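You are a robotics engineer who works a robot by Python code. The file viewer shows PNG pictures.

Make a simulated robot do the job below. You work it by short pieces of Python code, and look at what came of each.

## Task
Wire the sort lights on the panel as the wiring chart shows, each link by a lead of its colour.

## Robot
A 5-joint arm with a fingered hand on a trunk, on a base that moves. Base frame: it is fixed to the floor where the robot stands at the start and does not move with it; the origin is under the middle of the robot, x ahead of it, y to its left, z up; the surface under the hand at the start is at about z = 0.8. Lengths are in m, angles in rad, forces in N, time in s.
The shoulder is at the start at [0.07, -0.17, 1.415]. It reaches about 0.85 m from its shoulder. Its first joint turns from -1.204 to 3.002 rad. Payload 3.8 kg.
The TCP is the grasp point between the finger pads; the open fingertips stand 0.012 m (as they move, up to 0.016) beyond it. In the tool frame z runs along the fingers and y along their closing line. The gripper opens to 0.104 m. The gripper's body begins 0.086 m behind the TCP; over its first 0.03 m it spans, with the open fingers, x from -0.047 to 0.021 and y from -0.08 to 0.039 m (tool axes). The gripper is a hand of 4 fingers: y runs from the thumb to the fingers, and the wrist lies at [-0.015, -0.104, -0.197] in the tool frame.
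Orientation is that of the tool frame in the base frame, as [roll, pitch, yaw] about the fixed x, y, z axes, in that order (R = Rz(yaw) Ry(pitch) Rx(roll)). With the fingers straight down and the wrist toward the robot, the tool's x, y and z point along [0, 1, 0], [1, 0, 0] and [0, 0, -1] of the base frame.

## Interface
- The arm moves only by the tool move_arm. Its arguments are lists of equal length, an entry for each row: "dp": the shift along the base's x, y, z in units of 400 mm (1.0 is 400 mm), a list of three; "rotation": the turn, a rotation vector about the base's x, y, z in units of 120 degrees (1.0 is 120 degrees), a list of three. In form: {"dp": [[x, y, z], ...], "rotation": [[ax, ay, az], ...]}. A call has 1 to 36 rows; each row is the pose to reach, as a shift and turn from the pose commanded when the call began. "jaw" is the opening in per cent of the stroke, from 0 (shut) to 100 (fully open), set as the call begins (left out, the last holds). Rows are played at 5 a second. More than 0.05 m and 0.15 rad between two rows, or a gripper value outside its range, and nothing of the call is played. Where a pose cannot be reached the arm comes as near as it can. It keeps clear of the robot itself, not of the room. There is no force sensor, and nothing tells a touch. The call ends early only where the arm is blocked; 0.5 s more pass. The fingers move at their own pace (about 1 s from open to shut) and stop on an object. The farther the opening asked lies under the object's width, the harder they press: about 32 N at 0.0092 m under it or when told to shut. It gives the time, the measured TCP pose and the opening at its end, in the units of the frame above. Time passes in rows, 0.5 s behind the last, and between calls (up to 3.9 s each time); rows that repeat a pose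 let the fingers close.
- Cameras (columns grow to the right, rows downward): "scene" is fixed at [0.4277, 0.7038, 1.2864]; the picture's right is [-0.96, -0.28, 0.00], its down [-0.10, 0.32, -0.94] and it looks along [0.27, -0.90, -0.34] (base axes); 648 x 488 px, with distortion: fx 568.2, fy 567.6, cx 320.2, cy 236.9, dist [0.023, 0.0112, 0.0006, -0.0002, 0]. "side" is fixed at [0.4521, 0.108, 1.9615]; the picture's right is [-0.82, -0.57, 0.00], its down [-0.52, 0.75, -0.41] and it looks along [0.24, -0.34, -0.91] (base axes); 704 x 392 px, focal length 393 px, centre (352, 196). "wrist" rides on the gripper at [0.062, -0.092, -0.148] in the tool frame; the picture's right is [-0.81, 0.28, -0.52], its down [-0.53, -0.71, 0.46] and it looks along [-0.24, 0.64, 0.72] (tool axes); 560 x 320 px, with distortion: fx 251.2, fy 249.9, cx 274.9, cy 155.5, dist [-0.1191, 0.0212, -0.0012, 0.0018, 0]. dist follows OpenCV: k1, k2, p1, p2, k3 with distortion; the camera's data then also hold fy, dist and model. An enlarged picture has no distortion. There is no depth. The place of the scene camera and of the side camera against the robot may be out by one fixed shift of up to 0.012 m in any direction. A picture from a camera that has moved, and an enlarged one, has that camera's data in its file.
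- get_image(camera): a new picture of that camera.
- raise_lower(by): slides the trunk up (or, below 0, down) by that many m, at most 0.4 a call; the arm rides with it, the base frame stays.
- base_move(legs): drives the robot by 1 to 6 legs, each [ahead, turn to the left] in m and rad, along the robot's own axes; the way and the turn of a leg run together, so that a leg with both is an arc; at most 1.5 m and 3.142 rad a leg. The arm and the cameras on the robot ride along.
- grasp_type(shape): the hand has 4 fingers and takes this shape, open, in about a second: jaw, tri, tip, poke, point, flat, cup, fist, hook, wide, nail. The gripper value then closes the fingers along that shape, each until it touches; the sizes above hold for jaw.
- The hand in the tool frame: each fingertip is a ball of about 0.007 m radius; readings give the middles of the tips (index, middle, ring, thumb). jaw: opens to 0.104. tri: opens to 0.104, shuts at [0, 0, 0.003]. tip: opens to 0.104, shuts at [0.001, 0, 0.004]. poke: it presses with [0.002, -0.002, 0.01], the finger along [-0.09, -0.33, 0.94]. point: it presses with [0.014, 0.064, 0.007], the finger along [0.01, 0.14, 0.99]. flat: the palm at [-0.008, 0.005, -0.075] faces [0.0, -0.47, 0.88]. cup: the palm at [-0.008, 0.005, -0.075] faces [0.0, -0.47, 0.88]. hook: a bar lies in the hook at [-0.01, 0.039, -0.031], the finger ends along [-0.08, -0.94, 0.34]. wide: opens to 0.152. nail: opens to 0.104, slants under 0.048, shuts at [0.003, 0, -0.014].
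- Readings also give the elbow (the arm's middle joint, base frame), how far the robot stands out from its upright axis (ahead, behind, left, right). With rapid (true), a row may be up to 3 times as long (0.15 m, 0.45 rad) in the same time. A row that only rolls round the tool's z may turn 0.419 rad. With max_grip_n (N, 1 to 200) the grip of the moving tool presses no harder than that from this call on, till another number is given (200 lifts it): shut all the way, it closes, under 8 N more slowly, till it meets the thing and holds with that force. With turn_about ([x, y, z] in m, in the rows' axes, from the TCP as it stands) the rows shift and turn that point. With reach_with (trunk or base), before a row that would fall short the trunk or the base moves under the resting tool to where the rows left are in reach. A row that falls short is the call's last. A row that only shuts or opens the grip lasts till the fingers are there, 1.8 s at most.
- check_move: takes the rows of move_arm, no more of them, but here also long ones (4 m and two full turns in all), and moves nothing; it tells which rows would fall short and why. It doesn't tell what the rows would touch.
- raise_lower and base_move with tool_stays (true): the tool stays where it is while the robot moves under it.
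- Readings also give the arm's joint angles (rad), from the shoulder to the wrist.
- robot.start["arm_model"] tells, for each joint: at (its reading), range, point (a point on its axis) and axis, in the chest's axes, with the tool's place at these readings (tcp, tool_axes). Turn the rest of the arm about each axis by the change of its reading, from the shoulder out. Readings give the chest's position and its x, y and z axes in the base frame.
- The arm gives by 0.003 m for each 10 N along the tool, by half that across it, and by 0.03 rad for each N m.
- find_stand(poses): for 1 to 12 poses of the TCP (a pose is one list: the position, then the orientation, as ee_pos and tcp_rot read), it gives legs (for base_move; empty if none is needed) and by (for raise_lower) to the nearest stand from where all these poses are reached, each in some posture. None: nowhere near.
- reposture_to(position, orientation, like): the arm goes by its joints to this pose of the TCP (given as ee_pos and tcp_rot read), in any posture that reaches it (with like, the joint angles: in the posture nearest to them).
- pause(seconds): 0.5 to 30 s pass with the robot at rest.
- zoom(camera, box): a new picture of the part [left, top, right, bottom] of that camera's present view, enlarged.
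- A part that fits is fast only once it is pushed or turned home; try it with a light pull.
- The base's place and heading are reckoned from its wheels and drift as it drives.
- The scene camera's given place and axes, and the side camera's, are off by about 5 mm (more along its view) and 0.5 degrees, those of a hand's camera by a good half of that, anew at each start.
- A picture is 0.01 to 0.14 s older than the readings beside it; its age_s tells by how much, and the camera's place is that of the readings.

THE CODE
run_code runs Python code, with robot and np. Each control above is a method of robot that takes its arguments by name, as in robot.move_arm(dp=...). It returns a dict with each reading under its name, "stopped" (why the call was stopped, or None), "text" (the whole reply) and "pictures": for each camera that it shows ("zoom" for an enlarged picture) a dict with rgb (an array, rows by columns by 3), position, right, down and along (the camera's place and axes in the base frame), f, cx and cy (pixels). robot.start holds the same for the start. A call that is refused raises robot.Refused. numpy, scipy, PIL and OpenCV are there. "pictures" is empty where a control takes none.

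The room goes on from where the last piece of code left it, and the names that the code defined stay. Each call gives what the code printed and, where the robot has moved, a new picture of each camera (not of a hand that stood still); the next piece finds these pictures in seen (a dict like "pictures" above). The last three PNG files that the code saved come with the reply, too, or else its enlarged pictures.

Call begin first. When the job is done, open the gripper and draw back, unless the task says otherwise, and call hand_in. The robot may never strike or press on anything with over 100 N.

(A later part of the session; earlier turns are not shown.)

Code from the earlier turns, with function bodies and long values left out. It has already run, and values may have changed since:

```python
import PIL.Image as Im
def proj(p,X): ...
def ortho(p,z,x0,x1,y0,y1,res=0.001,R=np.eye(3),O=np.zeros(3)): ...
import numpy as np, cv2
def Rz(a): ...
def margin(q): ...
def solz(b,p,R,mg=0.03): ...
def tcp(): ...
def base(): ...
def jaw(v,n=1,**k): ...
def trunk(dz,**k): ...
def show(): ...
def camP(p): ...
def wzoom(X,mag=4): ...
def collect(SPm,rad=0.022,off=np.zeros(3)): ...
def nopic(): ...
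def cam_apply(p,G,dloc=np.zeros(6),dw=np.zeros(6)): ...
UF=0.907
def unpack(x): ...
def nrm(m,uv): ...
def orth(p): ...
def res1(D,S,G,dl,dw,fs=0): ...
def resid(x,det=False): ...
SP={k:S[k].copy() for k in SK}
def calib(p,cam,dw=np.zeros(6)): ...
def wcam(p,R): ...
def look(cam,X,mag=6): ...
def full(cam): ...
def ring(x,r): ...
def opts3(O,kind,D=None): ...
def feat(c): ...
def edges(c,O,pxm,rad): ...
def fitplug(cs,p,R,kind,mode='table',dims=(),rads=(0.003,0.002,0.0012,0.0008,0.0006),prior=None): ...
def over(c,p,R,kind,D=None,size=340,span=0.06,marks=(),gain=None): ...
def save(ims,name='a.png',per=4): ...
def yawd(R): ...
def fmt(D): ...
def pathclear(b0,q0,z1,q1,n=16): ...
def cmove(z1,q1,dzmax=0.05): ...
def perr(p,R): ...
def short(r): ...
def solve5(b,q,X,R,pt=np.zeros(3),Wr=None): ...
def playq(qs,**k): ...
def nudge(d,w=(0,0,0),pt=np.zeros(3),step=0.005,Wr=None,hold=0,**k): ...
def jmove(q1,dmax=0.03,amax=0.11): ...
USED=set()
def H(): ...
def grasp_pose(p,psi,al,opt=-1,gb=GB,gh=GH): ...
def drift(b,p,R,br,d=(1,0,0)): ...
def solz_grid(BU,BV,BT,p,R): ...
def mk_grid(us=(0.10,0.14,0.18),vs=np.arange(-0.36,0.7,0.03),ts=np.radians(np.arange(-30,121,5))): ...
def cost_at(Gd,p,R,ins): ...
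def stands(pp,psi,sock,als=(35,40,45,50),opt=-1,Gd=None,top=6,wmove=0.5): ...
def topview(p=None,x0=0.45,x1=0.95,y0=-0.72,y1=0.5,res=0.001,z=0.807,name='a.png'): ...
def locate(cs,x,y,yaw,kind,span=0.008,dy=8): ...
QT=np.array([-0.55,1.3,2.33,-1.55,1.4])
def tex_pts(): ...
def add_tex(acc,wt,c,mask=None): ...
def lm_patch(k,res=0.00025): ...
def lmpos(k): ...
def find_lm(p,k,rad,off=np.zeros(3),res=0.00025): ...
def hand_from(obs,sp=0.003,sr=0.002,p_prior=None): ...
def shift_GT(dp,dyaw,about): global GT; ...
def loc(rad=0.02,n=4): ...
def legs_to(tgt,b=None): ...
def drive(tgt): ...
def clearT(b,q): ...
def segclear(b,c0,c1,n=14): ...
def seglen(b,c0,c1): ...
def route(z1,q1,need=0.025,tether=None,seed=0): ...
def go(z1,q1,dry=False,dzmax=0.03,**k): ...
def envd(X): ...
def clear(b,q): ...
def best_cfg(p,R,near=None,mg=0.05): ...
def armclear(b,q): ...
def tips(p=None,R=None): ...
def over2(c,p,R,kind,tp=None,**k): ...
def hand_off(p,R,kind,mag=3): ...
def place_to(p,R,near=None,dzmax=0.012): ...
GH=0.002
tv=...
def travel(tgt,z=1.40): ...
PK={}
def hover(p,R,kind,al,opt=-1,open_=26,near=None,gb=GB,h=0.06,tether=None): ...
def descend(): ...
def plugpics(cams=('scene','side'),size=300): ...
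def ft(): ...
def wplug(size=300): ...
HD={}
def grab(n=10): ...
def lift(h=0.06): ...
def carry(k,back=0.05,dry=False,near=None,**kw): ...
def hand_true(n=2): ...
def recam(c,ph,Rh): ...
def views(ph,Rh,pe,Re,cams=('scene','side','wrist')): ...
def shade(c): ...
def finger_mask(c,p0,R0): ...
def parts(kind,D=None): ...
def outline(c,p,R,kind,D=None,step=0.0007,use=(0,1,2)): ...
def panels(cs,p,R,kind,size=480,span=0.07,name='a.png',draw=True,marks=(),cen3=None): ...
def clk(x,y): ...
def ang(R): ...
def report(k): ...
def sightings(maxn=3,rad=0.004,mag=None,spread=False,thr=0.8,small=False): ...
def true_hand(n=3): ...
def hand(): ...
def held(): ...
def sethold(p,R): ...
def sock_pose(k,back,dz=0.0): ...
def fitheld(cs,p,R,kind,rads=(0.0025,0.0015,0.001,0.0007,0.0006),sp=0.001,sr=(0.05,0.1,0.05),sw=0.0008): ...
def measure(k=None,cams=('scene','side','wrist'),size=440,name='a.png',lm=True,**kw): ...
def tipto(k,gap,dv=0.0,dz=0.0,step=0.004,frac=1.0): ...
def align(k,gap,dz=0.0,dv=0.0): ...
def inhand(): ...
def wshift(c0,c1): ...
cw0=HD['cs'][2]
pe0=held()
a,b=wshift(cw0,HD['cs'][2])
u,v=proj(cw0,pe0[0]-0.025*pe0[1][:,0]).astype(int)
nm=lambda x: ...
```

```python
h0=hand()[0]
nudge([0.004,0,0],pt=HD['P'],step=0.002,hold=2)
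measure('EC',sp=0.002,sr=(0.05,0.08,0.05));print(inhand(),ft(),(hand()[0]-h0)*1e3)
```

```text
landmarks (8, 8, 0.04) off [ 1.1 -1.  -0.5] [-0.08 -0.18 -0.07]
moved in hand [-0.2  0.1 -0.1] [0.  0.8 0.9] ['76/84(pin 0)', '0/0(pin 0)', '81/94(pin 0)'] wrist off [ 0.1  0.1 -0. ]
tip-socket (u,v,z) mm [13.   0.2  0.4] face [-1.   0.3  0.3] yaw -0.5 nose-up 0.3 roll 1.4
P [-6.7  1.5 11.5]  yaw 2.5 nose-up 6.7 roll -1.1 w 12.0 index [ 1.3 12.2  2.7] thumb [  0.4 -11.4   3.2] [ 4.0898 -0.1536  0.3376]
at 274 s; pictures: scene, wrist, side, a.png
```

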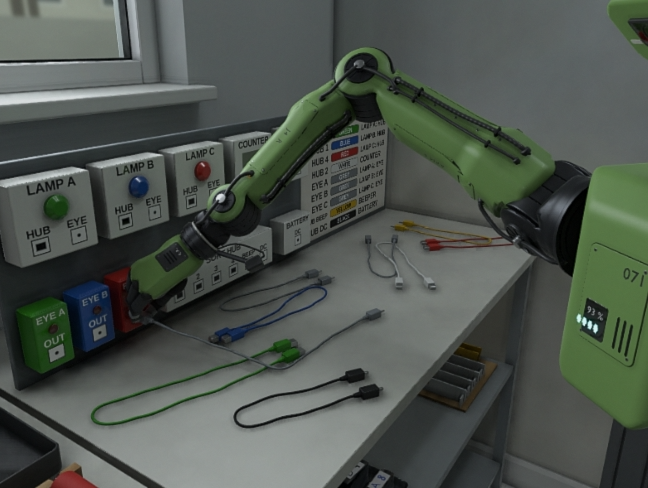

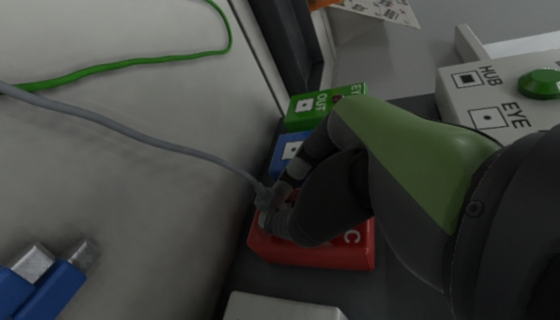

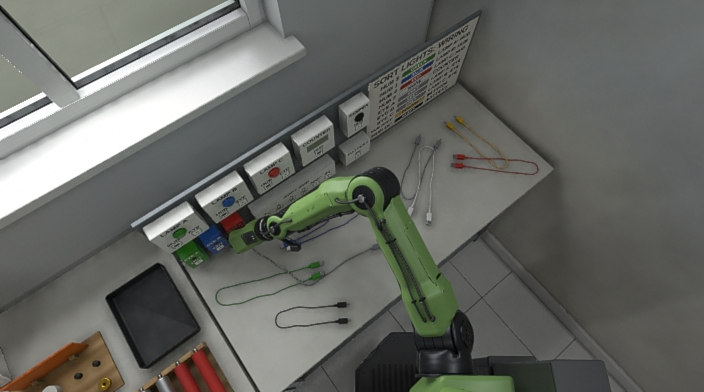

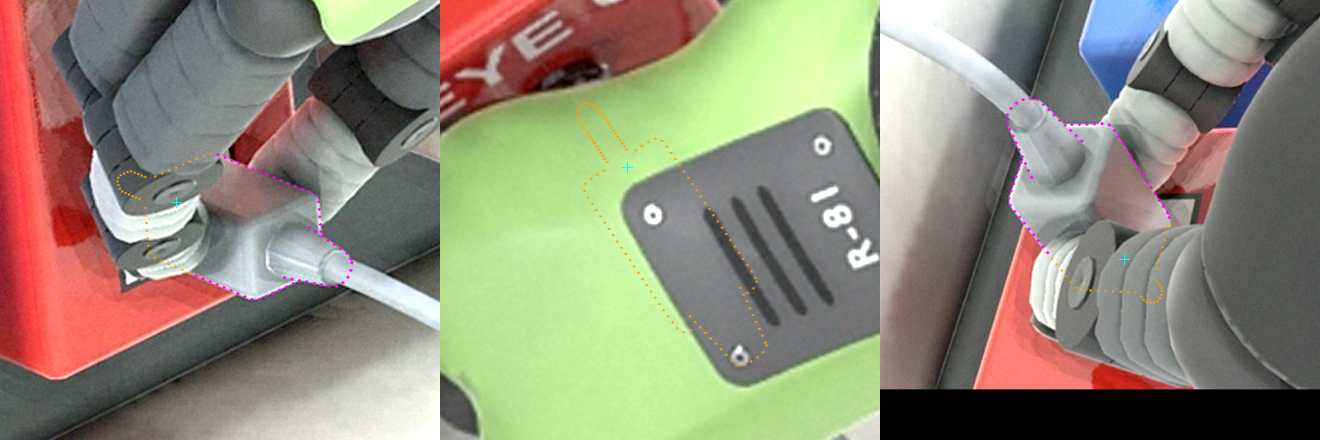

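```python
for d in (0.0025,0.0015):
    h0=hand()[0]
    nudge([d,0,0],pt=HD['P'],step=0.002,hold=2)
    measure('EC',sp=0.002,sr=(0.05,0.08,0.05));print(inhand(),ft(),(hand()[0]-h0)*1e3)
```

```text
landmarks (6, 6, 0.03) off [ 1.  -1.1 -0.4] [-0.11 -0.31  0.02]
moved in hand [-0.3 -0.2  0.1] [ 0.2 -0.3 -0.1] ['78/88(pin 0)', '0/0(pin 0)', '83/94(pin 0)'] wrist off [-0.   0.1 -0.1]
tip-socket (u,v,z) mm [12.9  0.1  0.4] face [-1.1  0.2  0.3] yaw -0.6 nose-up 0.5 roll 1.2
P [-6.6  1.3 11.2]  yaw 2.4 nose-up 7.0 roll -0.9 w 12.1 index [ 1.3 12.2  2.7] thumb [  0.4 -11.4   3.2] [ 0.2969  0.2089 -0.115 ]
landmarks (8, 8, 0.03) off [0.5 0.1 0.5] [-0.08 -0.17  0.06]
moved in hand [-0.4 -0.4  0.1] [ 0.2 -0.1  0.1] ['77/90(pin 0)', '0/0(pin 0)', '87/94(pin 0)'] wrist off [ 0.   0.1 -0.1]
tip-socket (u,v,z) mm [13.   0.   0.4] face [-1.   0.2  0.2] yaw -0.5 nose-up 0.6 roll 1.3
P [-6.3  0.8 10.8]  yaw 2.5 nose-up 7.1 roll -0.7 w 12.1 index [ 1.3 12.2  2.7] thumb [  0.4 -11.4   3.2] [ 0.4735  0.3478 -0.1423]
at 276 s; pictures: scene, wrist, side, a.png
```

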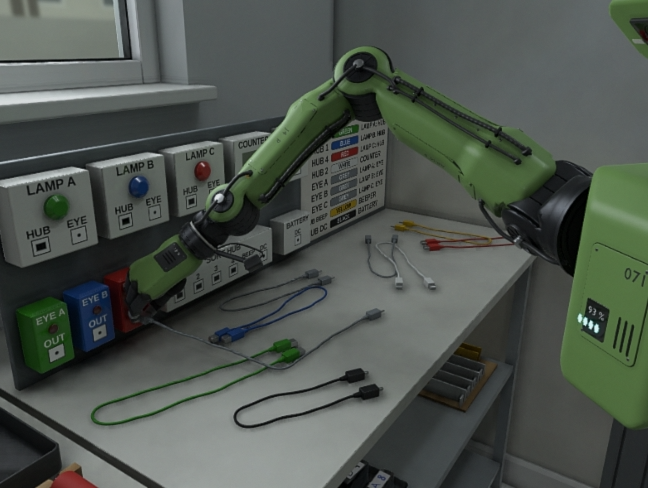

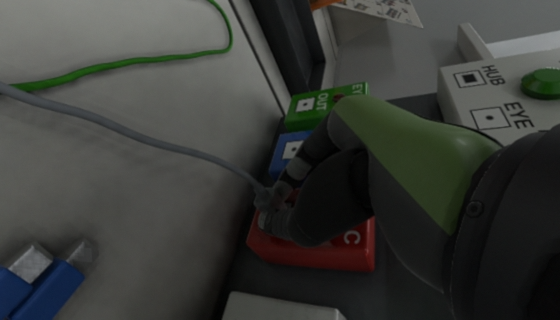

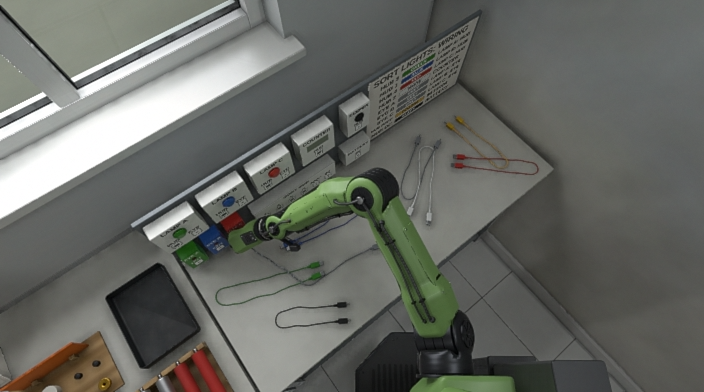

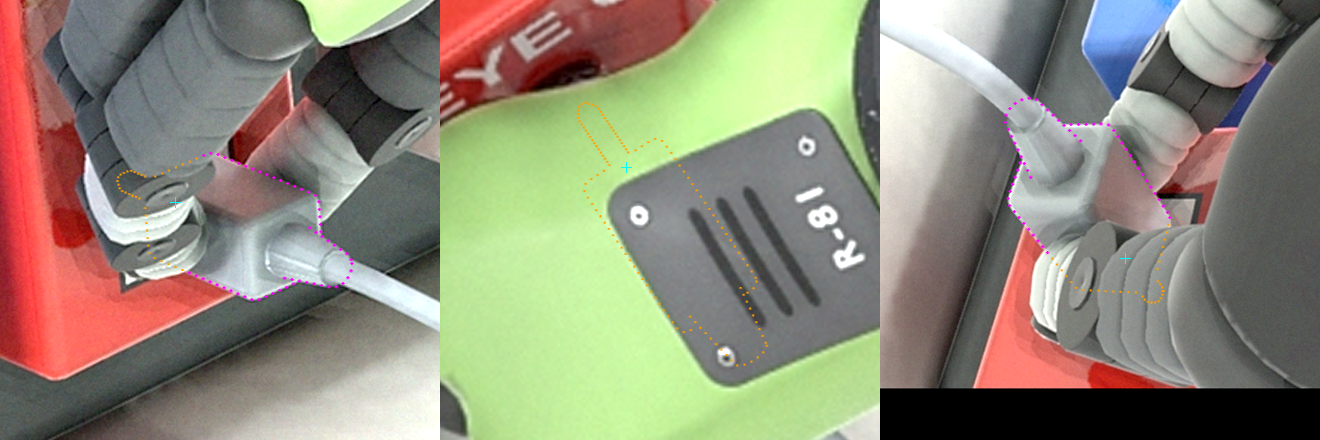

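```python
h0=hand()[0]
nudge([-0.005,0,0],pt=HD['P'],step=0.002);print((hand()[0]-h0)*1e3)
jaw(25,4);print((hand()[0]-h0)*1e3)
nudge([-0.012,0,0.02],step=0.005);trunk(0.03);nudge([-0.03,-0.03,0.02],step=0.01);show()
def seat(k,kind,size=440,name='a.png',cams=('scene','side')):
    cs=[look(c,SP[k]-[0.012,0,0]) for c in cams];p=SP[k]-[0.001,0,0];R=np.eye(3);ph,Rh=tcp()
    for c in cs:
        finger_mask(c,ph,Rh);Q=proj(c,np.array([[x,p[1]+a,p[2]+b] for x in(UF,UF+0.02) for a in(-.006,.006) for b in(-.004,.004)]))
        cv2.fillConvexPoly(c['mask'],cv2.convexHull(Q.astype(np.int32)),0)
    p,R,cs,q,wo=fitheld(cs,p,R,kind,sp=0.003,sr=(0.1,0.05,0.05));print(k,'face',np.round((p-SP[k])*1e3,1),ang(R),q)
    return panels(cs,p,R,kind,size=size,span=0.06,name=name,draw=False)
seat('EC','jack',600);USED.add('EC')
```

```text
[-2.7818  0.1475  1.2   ]
[ 0.718  -1.2387  1.9   ]
tcp [0.8544 0.2352 0.9328] base [0.1734 0.0857 1.105 ] hd 51.8 q [-0.405  1.803  2.128 -0.78   0.909] w 0.0242
EC face [-0.7  0.4  0.3] yaw 1.3 nose-up 1.0 roll 0.3 ['104/111(pin 0)', '28/44(pin 0)']
at 283 s; pictures: scene, wrist, side, a.png
```

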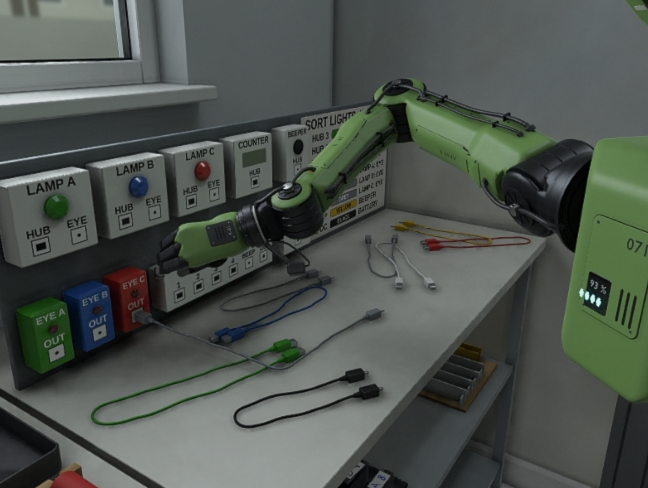

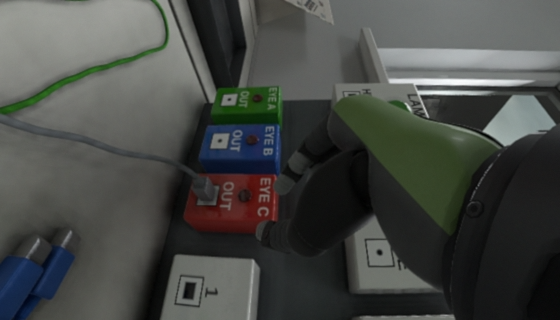

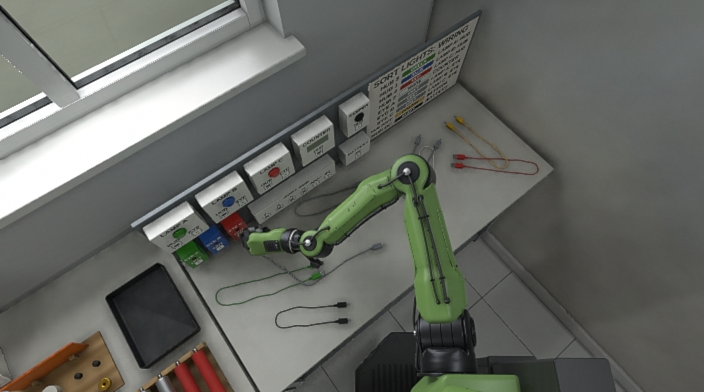

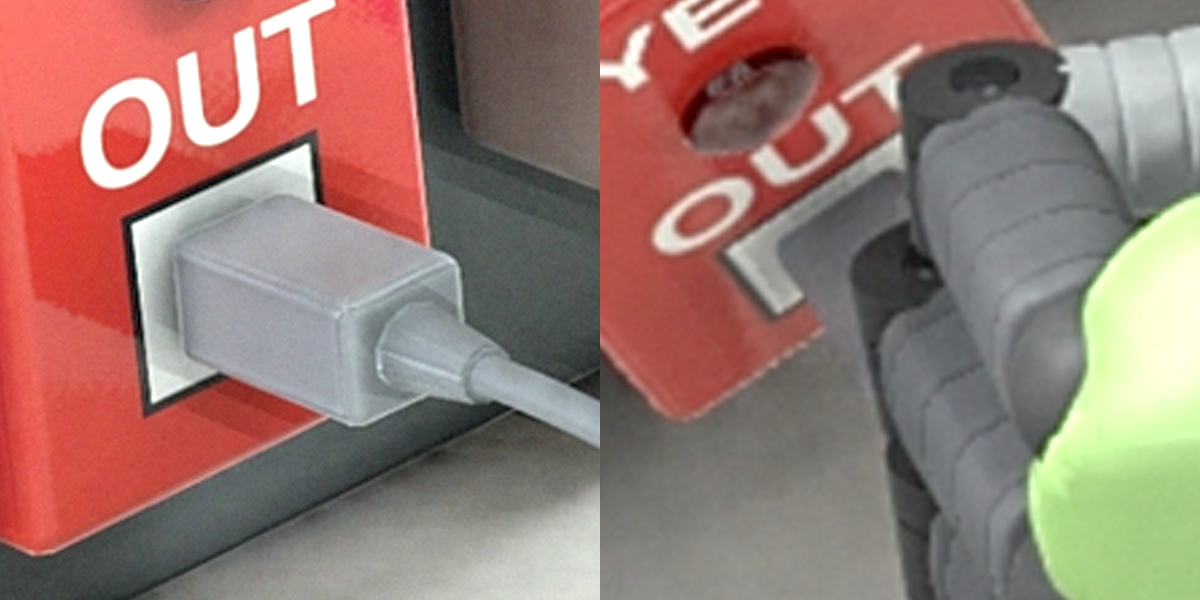

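```python
def survey(name='a.png',x0=0.47,x1=0.95,y0=-0.68,y1=0.48,res=0.0008):
    acc=None
    for X in ([0.7,0.25,0.8],[0.7,-0.1,0.8],[0.7,-0.45,0.8]):
        c=look('side',X,2.2);im=ortho(c,0.807,x0,x1,y0,y1,res).astype(np.float32);m=ortho(dict(c,rgb=np.full_like(c['rgb'],255)),0.807,x0,x1,y0,y1,res)[...,:1]>250
        acc=(im*m,m*1.) if acc is None else (acc[0]+im*m,acc[1]+m)
    im=(acc[0]/np.maximum(acc[1],1));im=(255*np.clip(im/np.percentile(im,98),0,1)**0.8).astype(np.uint8)
    for x in np.arange(np.ceil(x0*10)/10,x1,0.1):
        r=int((x1-x)/res);im[r:r+1,::6]=(255,255,0);cv2.putText(im,'%.1f'%x,(0,r),0,.45,(255,255,0))
    for y in np.arange(np.ceil(y0*10)/10,y1,0.1):
        c=int((y1-y)/res);im[::6,c:c+1]=(255,255,0);cv2.putText(im,'%.1f'%y,(c,12),0,.45,(255,255,0))
    Im.fromarray(im).save(name);SV.update(x1=x1,y1=y1,res=res)
SV={}
def sv2(c,r): return SV['x1']-r*SV['res'],SV['y1']-c*SV['res']
def svplug(front,back):
    a=np.array(sv2(*front));b=np.array(sv2(*back));d=a-b;return a[0],a[1],np.degrees(np.arctan2(d[1],d[0]))
go(1.25,QT);show();survey()
```

```text
tcp [0.7607 0.0818 0.9282] base [0.1733 0.0866 1.2495] hd 51.8 q [-0.548  1.293  2.33  -1.555  1.395] w 0.0242
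at 295 s; pictures: scene, wrist, side, a.png
```

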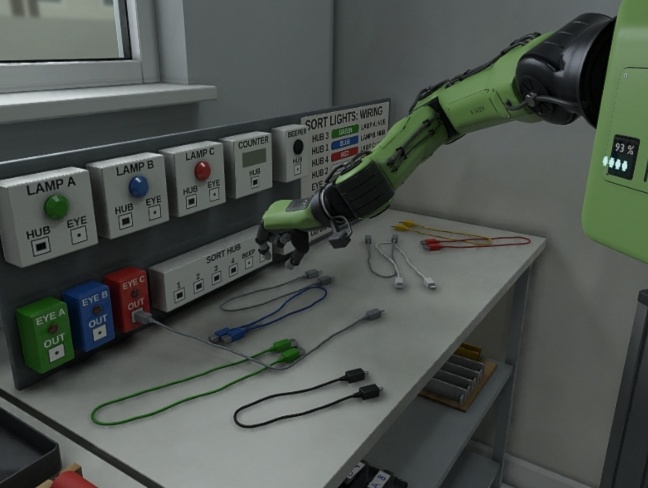

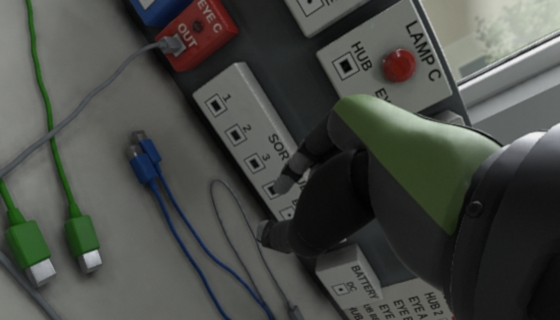

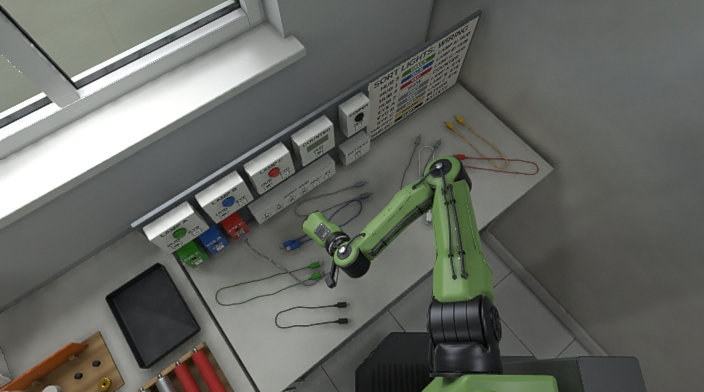

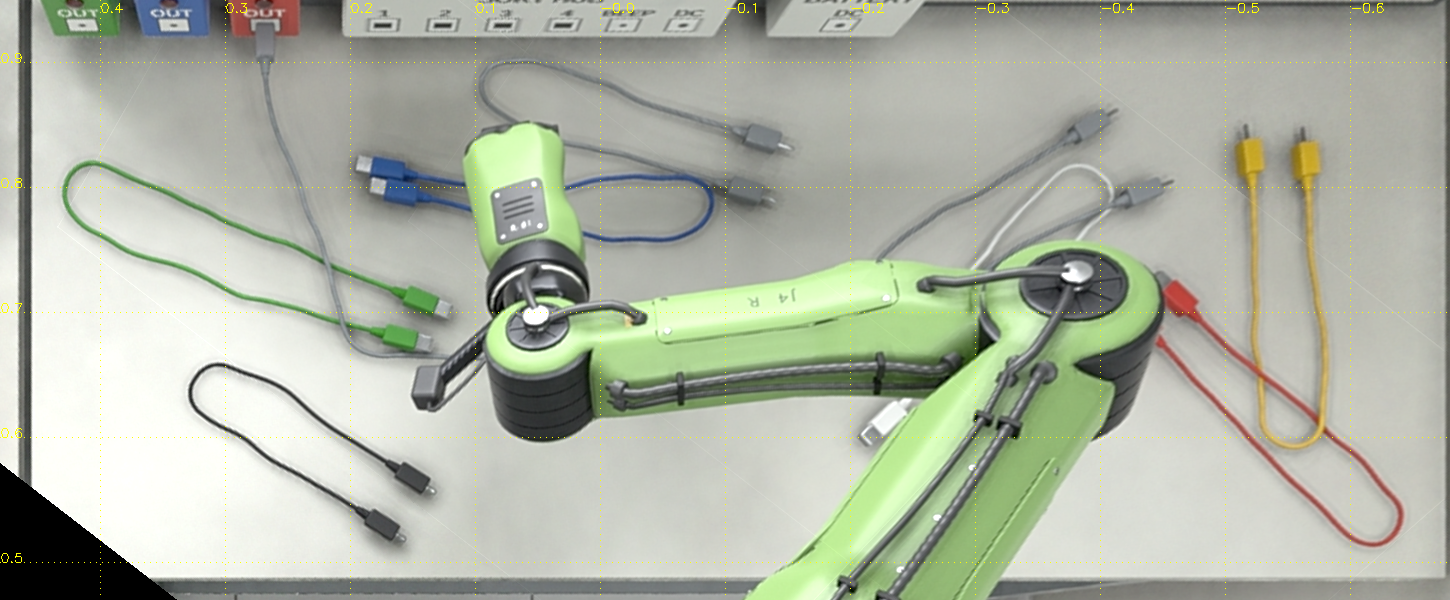

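```python
ims=[];BL=[]
for f,bk in (((375,165),(418,172)),((384,189),(431,197))):
    x,y,yw=svplug(f,bk);cs=[look(c,[x,y,0.807]) for c in('scene','side')]
    p,R,q=locate(cs,x,y,yw,'usb',0.006);print(p,yawd(R),q);ims+=[over(c,p,R,'usb',size=300) for c in cs];BL.append((p,R))
save(ims)
def feas_here(p,yaws,opt,als,gb=0.015,b=None):
    b=base()[:3] if b is None else b
    for yw in yaws:
        row=[]
        for al in als:
            gp,gR=grasp_pose(p,np.radians(yw),np.radians(al),opt,gb,GH)
            s=[x for x in solz(b,gp,gR,0.08) if x[3][2]>0.88 and 0.93<x[0]<1.46 and clear(np.r_[b,x[0]],x[1])>-0.001]
            row.append('%-11s'%','.join('%.2f%s'%(x[0],'ab'[x[2]]) for x in s))
        print('%5d'%yw,'|'.join(row))
feas_here(BL[0][0],(82,65,50,30),1,(-20,-10,0,10,20,30),-0.009)
feas_here(BL[1][0],(82,),1,(-20,-10,0,10,20,30))
feas_here([0.73,0.02,0.807],(60,30,0,-30,-60),1,(-20,-10,0,10,20,30))
```

```text
[0.8157 0.1834 0.807 ] 79.62153218246172 [0.7, 0.64]
[0.798  0.1721 0.807 ] 78.45540514622975 [0.91, 0.71]
   82            |           |1.27a      |1.36a      |1.43a      |           
   65            |           |           |1.24a      |1.27a      |1.26a      
   50            |           |           |           |1.17a      |1.16a      
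   30            |           |           |           |           |           
   82            |1.21a      |1.31a      |1.38a      |1.43a      |1.18b      
   60 1.32a      |1.35a      |1.36a      |1.34a      |           |           
   30 1.38a      |1.39a      |1.38a      |1.34a      |1.29a      |1.23a      
    0            |           |1.45a      |1.38a      |           |           
  -30            |           |           |           |           |           
  -60            |           |           |           |           |1.41a
at 295 s; pictures: a.png
```

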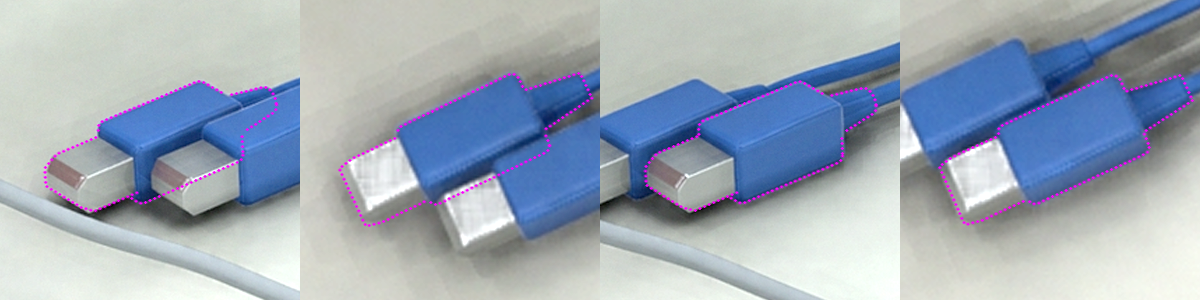

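```python
for b in ([0.172,-0.025,55],[0.172,-0.06,60],[0.172,0.0,45]):
    print(b);bb=np.array([b[0],b[1],np.radians(b[2])])
    feas_here(BL[0][0],(79,),1,(-20,-10,0,10,20,30),-0.008,bb)
    feas_here([0.842,0.16,0.807],(65,50),1,(-20,-10,0,10,20,30),-0.008,bb)
    feas_here(BL[1][0],(79,),1,(-20,-10,0,10,20,30),0.013,bb)
    feas_here([0.765,0.155,0.807],(50,),1,(-20,-10,0,10,20,30),0.013,bb)
    feas_here([0.842,0.16,0.807],(70,60,50),-1,(45,50),0.015,bb)
```

```text
[0.172, -0.025, 55]
   79            |           |           |1.17a      |1.26a      |1.30a      
   65            |           |           |           |1.18a      |1.21a      
   50            |           |           |           |           |           
   79            |           |           |1.23a      |1.29a      |1.31a      
   50            |           |           |           |           |           
   70            |           
   60 1.01b      |1.01b      
   50 1.06b      |1.06b      
[0.172, -0.06, 60]
   79            |           |           |1.19a      |1.27a      |1.29a      
   65            |           |           |           |1.20a      |1.21a      
   50            |           |           |           |           |           
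   79            |           |           |1.24a      |1.29a      |1.29a      
   50            |           |           |           |           |           
   70            |           
   60 1.05b      |1.05b      
   50 1.08b      |1.09b      
[0.172, 0.0, 45]
   79            |           |           |           |           |1.29a      
   65            |           |           |           |           |           
   50            |           |           |           |           |           
   79            |           |           |           |1.22a      |1.32a      
   50            |           |           |           |           |           
   70            |           
   60            |           
   50            |
at 295 s; pictures: none, as the robot has not moved
```

```python
def stands_multi(poses,top=5,Gd=None,wz=3,wmove=0.5):
    """poses: list of lists of (p,R), each list one held movement"""
    Gd=np.vstack([mk_grid() if Gd is None else Gd,base()[:3]]);b=base();C=np.zeros(len(Gd));sols=[]
    for grp in poses:
        ss=[]
        for p,R in grp: c,s=cost_at(Gd,p,R,False);C=C+c;ss.append(s)
        sols.append(ss)
    out=[]
    for i in np.where(np.isfinite(C))[0]:
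        c=C[i]+wmove*(np.hypot(*(Gd[i,:2]-b[:2]))*2+abs(Gd[i,2]-b[2]))
        for ss in sols: c+=sum(wz*abs(a[i][0]-b_[i][0])+0.2*np.abs(a[i][1]-b_[i][1]).max() for a,b_ in zip(ss[:-1],ss[1:]))
        out.append((c,i))
    out.sort();n=0
    for c,i in out:
        if n>=top and i!=len(Gd)-1: continue
        if any(clear(np.r_[Gd[i],s[i][0]],s[i][1])<-0.001 for ss in sols for s in ss): continue
        n+=1;print('%.2f stand %.2f %.2f %.0f%s'%(c,Gd[i,0],Gd[i,1],np.degrees(Gd[i,2]),' (here)' if i==len(Gd)-1 else ''),[['%.2f%s m%.2f e%.2f'%(s[i][0],'ab'[s[i][2]],margin(s[i][1]),s[i][1][2]) for s in ss] for ss in sols])
def GP(p,yaw,al,opt,gb=0.013): return grasp_pose(np.array([p[0],p[1],0.807]),np.radians(yaw),np.radians(al),opt,gb,GH)
for al in (10,20,28):
    print(al);stands_multi([[GP(BL[0][0],79.6,al,1,-0.008),GP([0.84,0.16],50,al,1,-0.008)],[GP(BL[1][0],78.5,al,1),GP([0.768,0.158],50,al,1)]],top=3)
```

```text
10
0.41 stand 0.18 0.09 70 [['1.43a m0.89 e1.18', '1.43a m0.98 e1.02'], ['1.41a m0.71 e1.38', '1.40a m0.72 e1.53']]
0.46 stand 0.18 0.03 75 [['1.43a m0.95 e1.14', '1.43a m0.91 e0.94'], ['1.42a m0.78 e1.32', '1.40a m0.67 e1.46']]
0.47 stand 0.18 0.12 65 [['1.43a m0.91 e1.20', '1.41a m0.93 e1.14'], ['1.41a m0.74 e1.39', '1.38a m0.69 e1.62']]
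2.27 stand 0.17 0.09 52 (here) [['1.34a m0.93 e1.46', '1.20a m0.28 e1.69'], ['1.35a m0.96 e1.54', '1.20a m0.11 e2.03']]
20
0.45 stand 0.18 0.03 75 [['1.39a m0.75 e1.35', '1.39a m0.72 e1.24'], ['1.34a m0.49 e1.62', '1.35a m0.53 e1.73']]
0.46 stand 0.18 0.06 70 [['1.39a m0.79 e1.37', '1.37a m0.78 e1.34'], ['1.34a m0.53 e1.64', '1.33a m0.58 e1.81']]
0.56 stand 0.18 0.09 65 [['1.39a m0.84 e1.34', '1.36a m0.85 e1.42'], ['1.35a m0.59 e1.62', '1.31a m0.62 e1.87']]
1.41 stand 0.17 0.09 52 (here) [['1.40a m0.90 e1.24', '1.23a m0.49 e1.73'], ['1.38a m0.96 e1.41', '1.20a m0.29 e2.10']]
28
0.62 stand 0.18 -0.06 80 [['1.34a m0.74 e1.46', '1.33a m0.56 e1.40'], ['1.30a m0.46 e1.71', '1.29a m0.39 e1.84']]
0.66 stand 0.18 -0.03 75 [['1.33a m0.77 e1.50', '1.31a m0.62 e1.51'], ['1.29a m0.50 e1.76', '1.27a m0.45 e1.93']]
0.69 stand 0.18 -0.09 85 [['1.34a m0.70 e1.39', '1.35a m0.51 e1.26'], ['1.31a m0.41 e1.64', '1.31a m0.35 e1.72']]
1.80 stand 0.17 0.09 52 (here) [['1.44a m0.86 e0.99', '1.22a m0.60 e1.80'], ['1.39a m0.97 e1.36', '1.19a m0.34 e2.18']]
at 295 s; pictures: none, as the robot has not moved
```

```python
travel((base()[0],base()[1],70))
p,R=BL[0];save(hover(p,R,'usb',15,opt=1,open_=22,gb=-0.008))
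```

```text
legs [[0.0, 0.317]]
loc (15, 15, 0.04) shift [-0.5  0.9  0.2] [-0.14 -0.03  0.14]
loc (11, 11, 0.06) shift [-0.  -0.1  0.1] [-0.12 -0.04  0.03]
tcp [0.7353 0.2605 1.0795] base [0.173  0.0838 1.4016] hd 69.4 q [-0.553  1.3    2.328 -1.545  1.407] w 0.0242
pick cfg 1.423 [-0.2765  0.7018  1.1892 -0.6556  1.7701] [0.027 0.293 0.172 0.14 ]
off [4.4267 4.1139 0.0428] [0.14] (array([0.5, 2.1, 1.4]), array([ 0.13,  0.01, -0.3 ]))
at 317 s; pictures: scene, wrist, side, a.png
```

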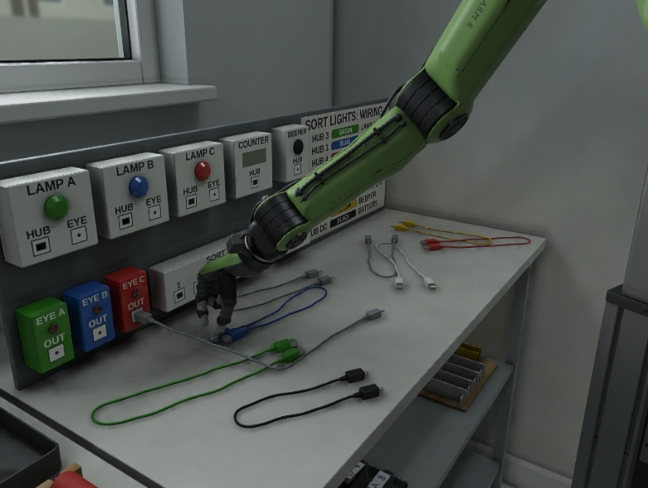

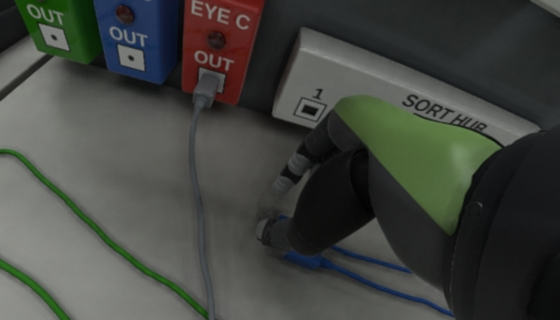

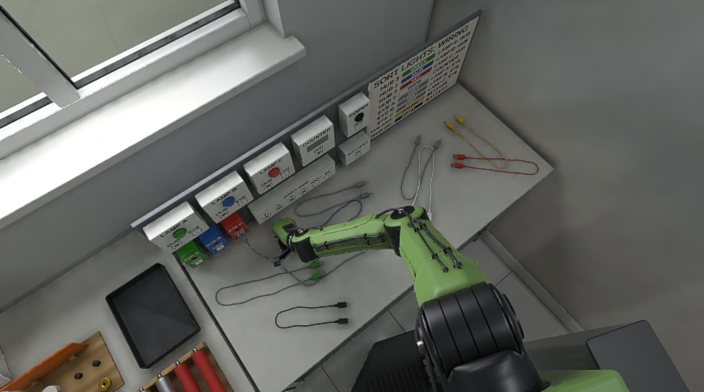

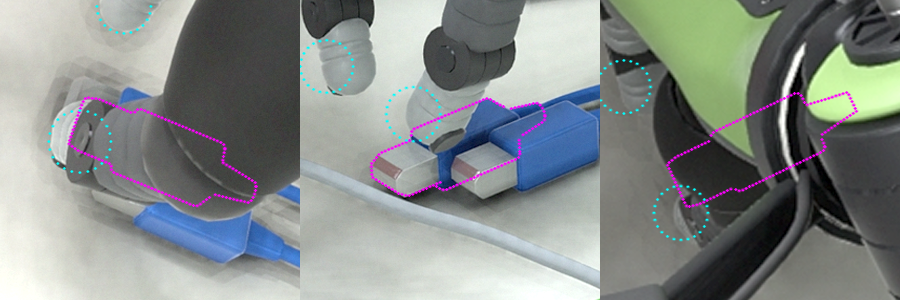

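```python
tv=tv.replace("off,cw,p2,qq=hand_off(p,R,kind);PK['off']=off;","""off,cw,p2,qq=hand_off(p,R,kind);t=true_hand()
    if t is not None: print('landmarks',t[2],np.round(t[0]*1e3,1))
    if qq[0]<0.6 or np.linalg.norm(off)>0.006: print('plug view poor',off*1e3);off=t[0] if t is not None else np.zeros(3)
    elif t is not None and t[2][0]>=4: off=(off+t[0])/2
    PK['off']=off;""").replace("gb=GB,h=0.06","gb=0.015,h=0.06").replace("PK={}","")
exec(tv)
t=true_hand();print(t);PK['off']=t[0]
descend();save(plugpics(('scene',),420)+[wplug(420)])
```

```text
(array([-0.    , -0.0011, -0.0014]), array([-0.0023,  0.0032,  0.0015]), (10, 10, 0.02), ['t_EC#1', 'l_EC#1', 'l_EC#0', 'l_H1', 'H1', 'l_EB#1', 'l_EB#0', 'EB', 'l_EA#1', 'EA'])
down (array([ 0.1, -2.5,  0.1]), array([0.07, 0.02, 0.27]))
at 320 s; pictures: scene, wrist, side, a.png
```

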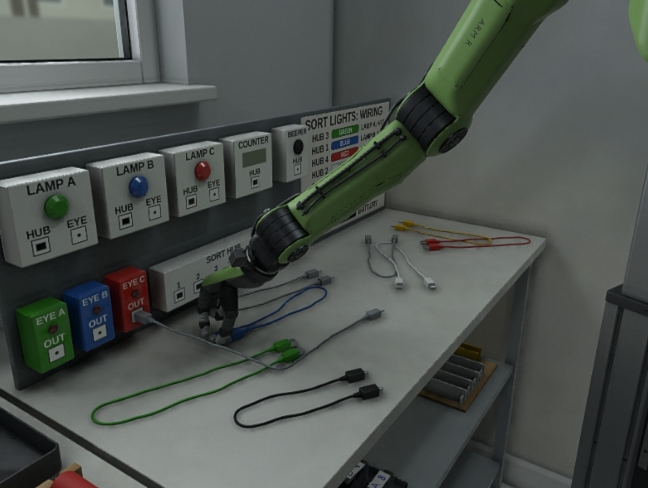

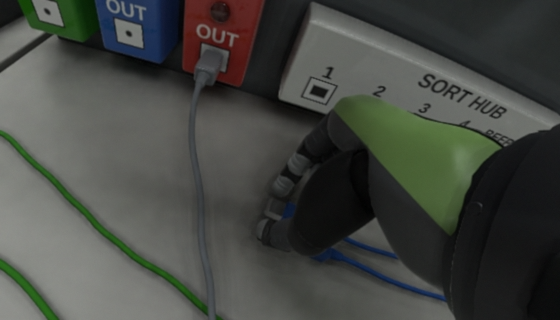

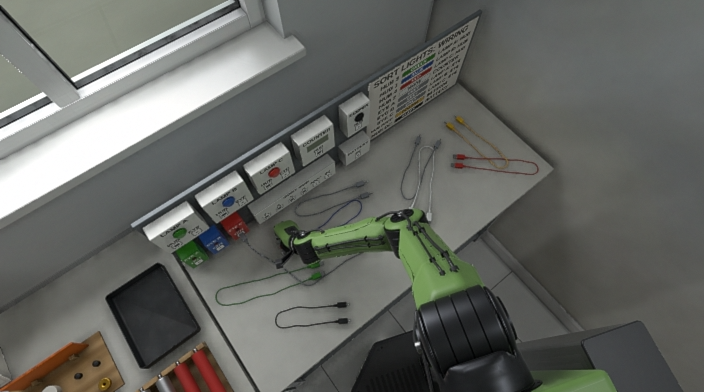

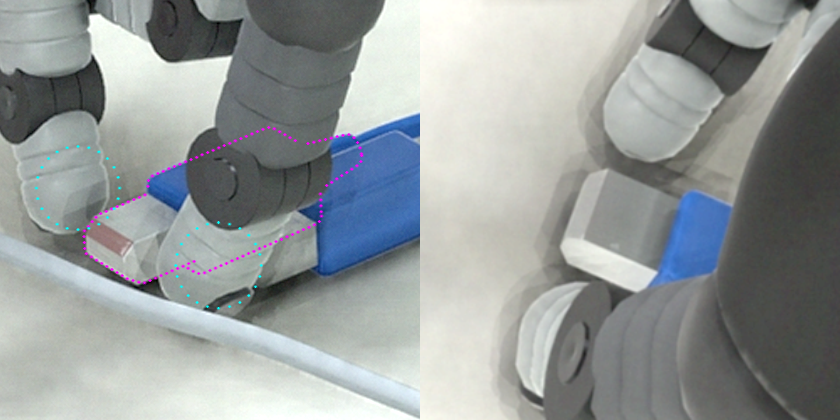

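```python
def move_held(x,y,yaw,dz=0.0,dzmax=0.006):
    R=Rz(np.radians(yaw))@HD['R'].T;p=np.array([x,y,0.807+dz])-R@HD['P']-HD['off'];return place_to(p,R,dzmax=dzmax)
def release(open_=24,up=0.03):
    jaw(open_,4);lift(up)
HD['w']=np.zeros(3);grab(6)
move_held(0.838,0.176,76,0.002);move_held(0.846,0.16,46,0.002);move_held(0.846,0.16,46,0.0);print(ft())
release(21,0.04);nudge([-0.03,-0.04,0.02],step=0.01)
cs=[look('scene',[0.82,0.16,0.807])];topview(cs[0],0.74,0.89,0.06,0.24,0.0004)
```

```text
w 3.6 index [1.3 8.6 5.1] thumb [ -0.3 -12.4   2.7]
w 3.0 index [1.6 7.3 5.2] thumb [ -0.1 -13.1   4. ]
at 340 s; pictures: scene, wrist, side, a.png
```

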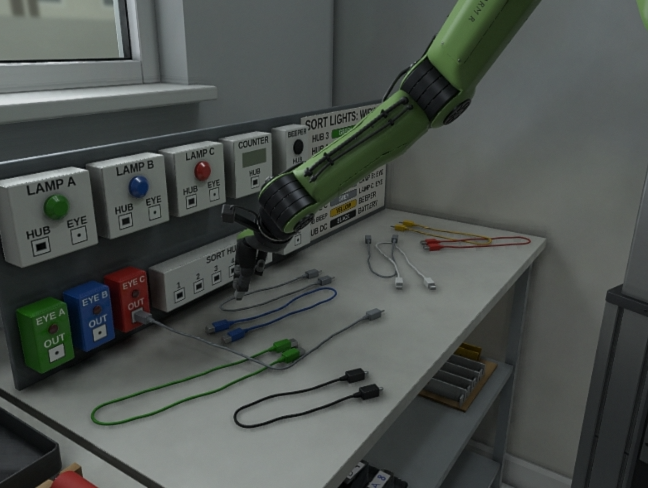

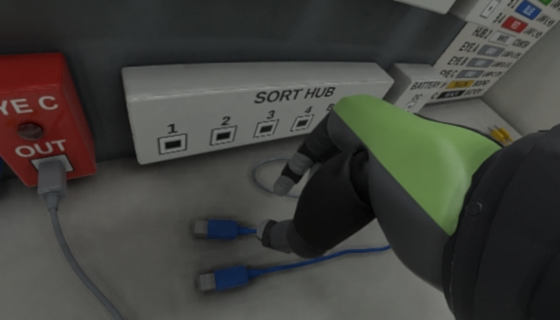

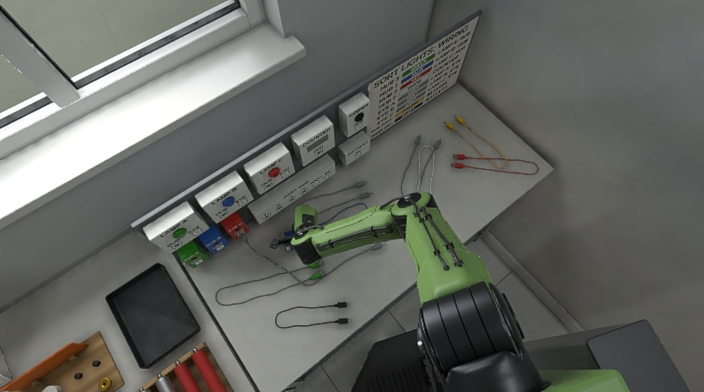

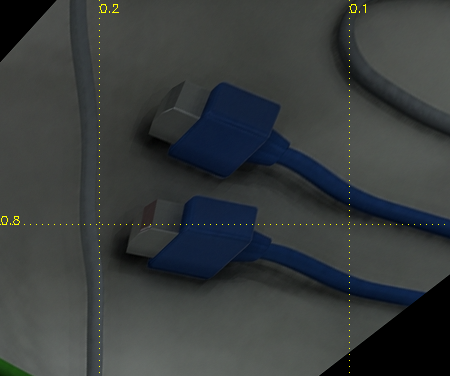

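```python
def find(x,y,yw,kind,cams=('scene','side'),span=0.007,dy=8,size=280):
    cs=[look(c,[x,y,0.807],6 if c!='wrist' else 3) for c in cams];ph,Rh=tcp()
    for c in cs: finger_mask(c,ph,Rh)
    p,R,q=locate(cs,x,y,yw,kind,span,dy);print('plug',p,round(yawd(R),1),q);return p,R,[over(c,p,R,kind,size=size) for c in cs]
p,R,ims=find(0.799,0.170,78,'usb',('scene','wrist'))
pb,Rb,ims2=find(0.841,0.161,67,'usb',('scene','wrist'))
feas_here([0.772,0.15,0.807],(50,35,20),1,(0,10,15,20),0.013);feas_here([0.842,0.12,0.807],(50,35,20,10),1,(0,10,15,20),0.013)
ims3=hover(p,R,'usb',12,opt=1,open_=24,gb=0.013)
save(ims+ims2);save(ims3,'b.png')
```

```text
plug [0.7975 0.1721 0.807 ] 78.4 [0.87, 0.79]
plug [0.8427 0.1627 0.807 ] 67.3 [0.88, 0.86]
   50 1.44a      |1.40a      |1.38a      |1.34a      
   35 1.46a      |1.42a      |1.39a      |1.36a      
   20            |1.44a      |1.41a      |1.37a      
   50            |1.45a      |1.43a      |1.40a      
   35            |1.46a      |1.44a      |1.41a      
   20            |           |1.44a      |1.42a      
   10            |1.46a      |1.45a      |1.42a      
pick cfg 1.41 [-0.4253  0.7542  1.3629 -0.7721  1.8667] [0.029 0.294 0.187 0.145]
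landmarks (11, 11, 0.02) [-0.3 -1.  -2.2]
off [-0.4919 -0.9209 -0.7805] [0.64] (array([-0.5,  1.1,  1.7]), array([ 0.07, -0.11,  0.07]))
at 346 s; pictures: scene, wrist, side, a.png, b.png
```

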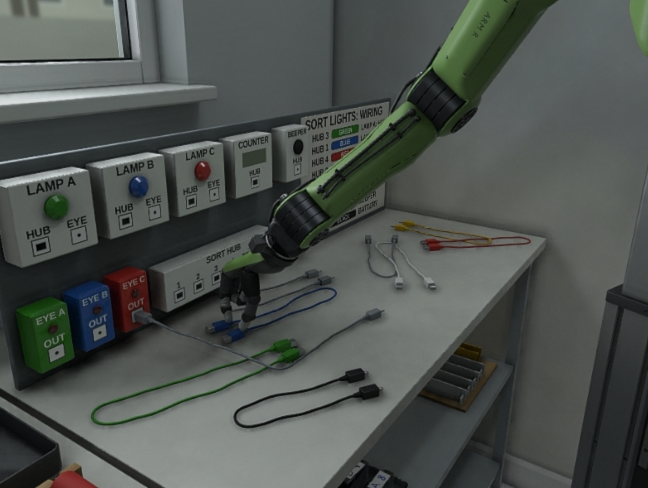

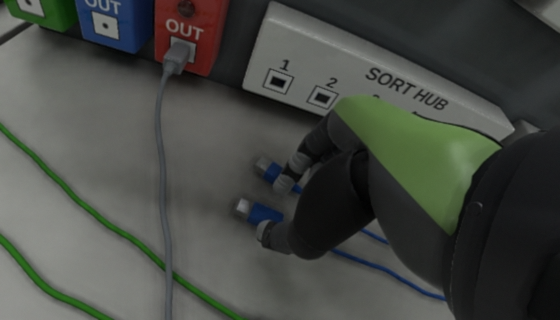

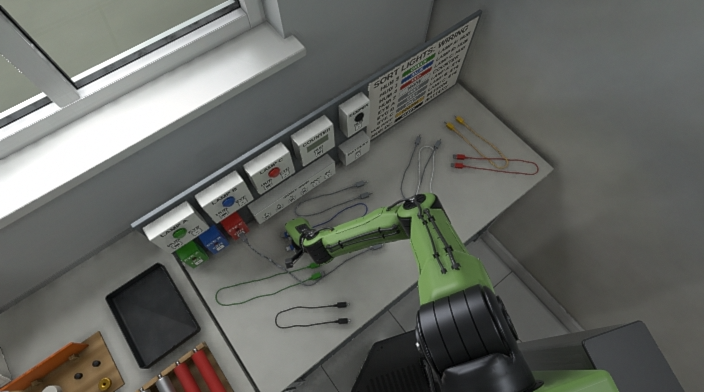

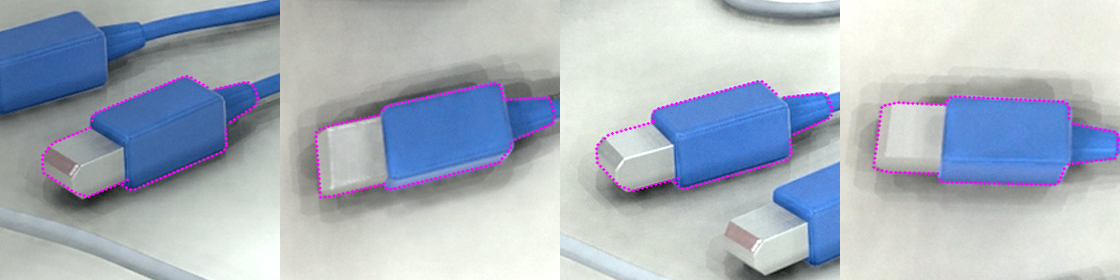

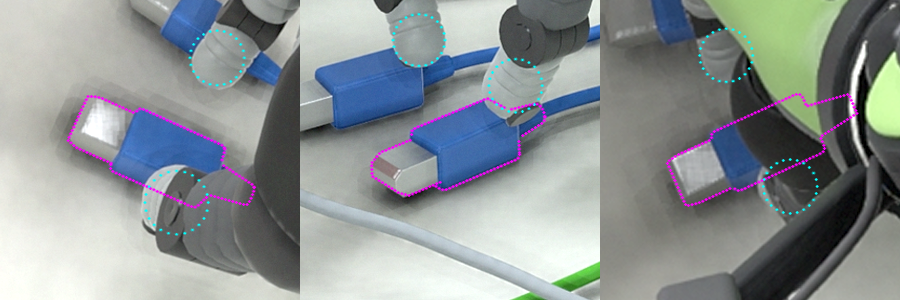

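```python
PK['off'][2]=-0.0015
descend();grab(8);lift(0.03)
move_held(0.772,0.15,25,0.03,0.02);move_held(0.772,0.15,25,0.006,0.02);trunk(0.8075-held()[0][2]);print(ft(),held()[0])
release(24,0.04);nudge([-0.01,-0.04,0.02],step=0.01)
topview(look('scene',[0.79,0.1,0.807],3),0.68,0.9,-0.12,0.24,0.0006);
```

```text
down (array([ 2.2, -1.3,  0.1]), array([-0.28, -0.09,  0.11]))
w 12.2 index [ 0.5 11.7  3.8] thumb [  0.8 -14.1   2.9]
w 12.2 index [ 0.5 11.7  3.8] thumb [  0.7 -13.7   1.8] [0.773  0.1495 0.8074]
at 362 s; pictures: scene, wrist, side, a.png
```

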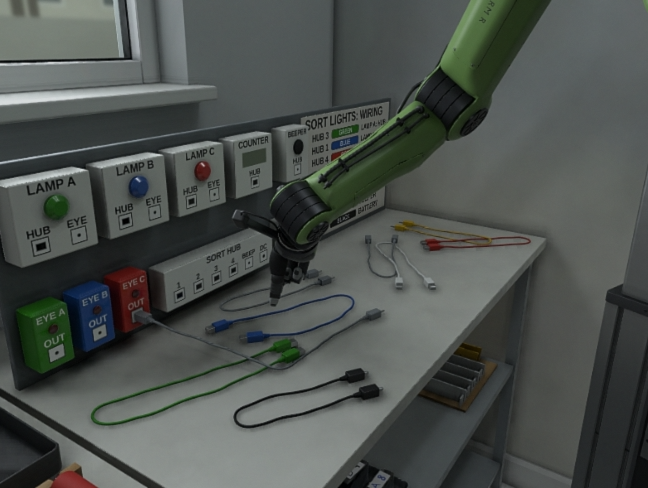

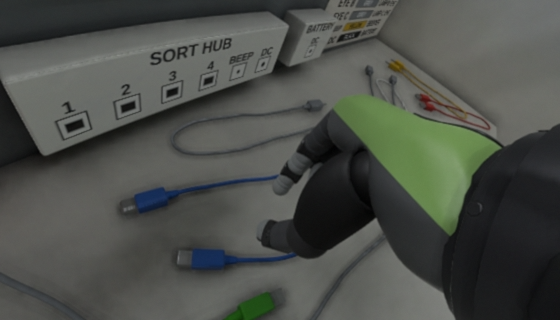

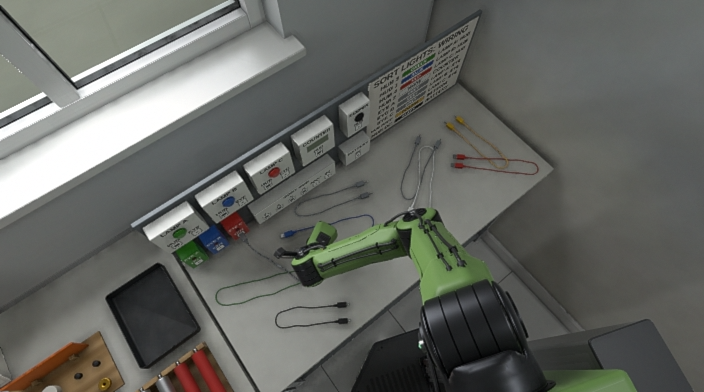

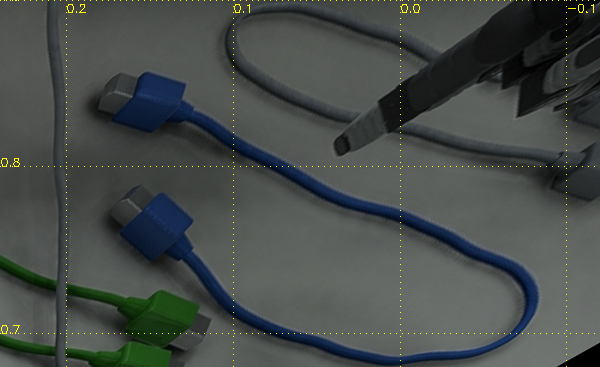

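```python
p,R,ims=find(0.8427,0.1627,66,'usb',('scene','wrist'))
ims3=hover(p,R,'usb',15,opt=1,open_=25,gb=0.013);save(ims+ims3,per=5) if False else save(ims3)
```

```text
plug [0.8424 0.1632 0.807 ] 72.9 [0.79, 0.79]
pick cfg 1.436 [-0.2628  0.7117  1.054  -0.6036  1.8567] [0.022 0.292 0.158 0.123]
landmarks (8, 8, 0.03) [-1.   0.8 -1. ]
plug view poor [0.0736 0.6164 0.1964]
off [-0.957   0.8127 -0.9757] [0.57] (array([ 0.8, -0. ,  1.4]), array([-0.  ,  0.15, -0.33]))
at 368 s; pictures: scene, wrist, side, a.png
```

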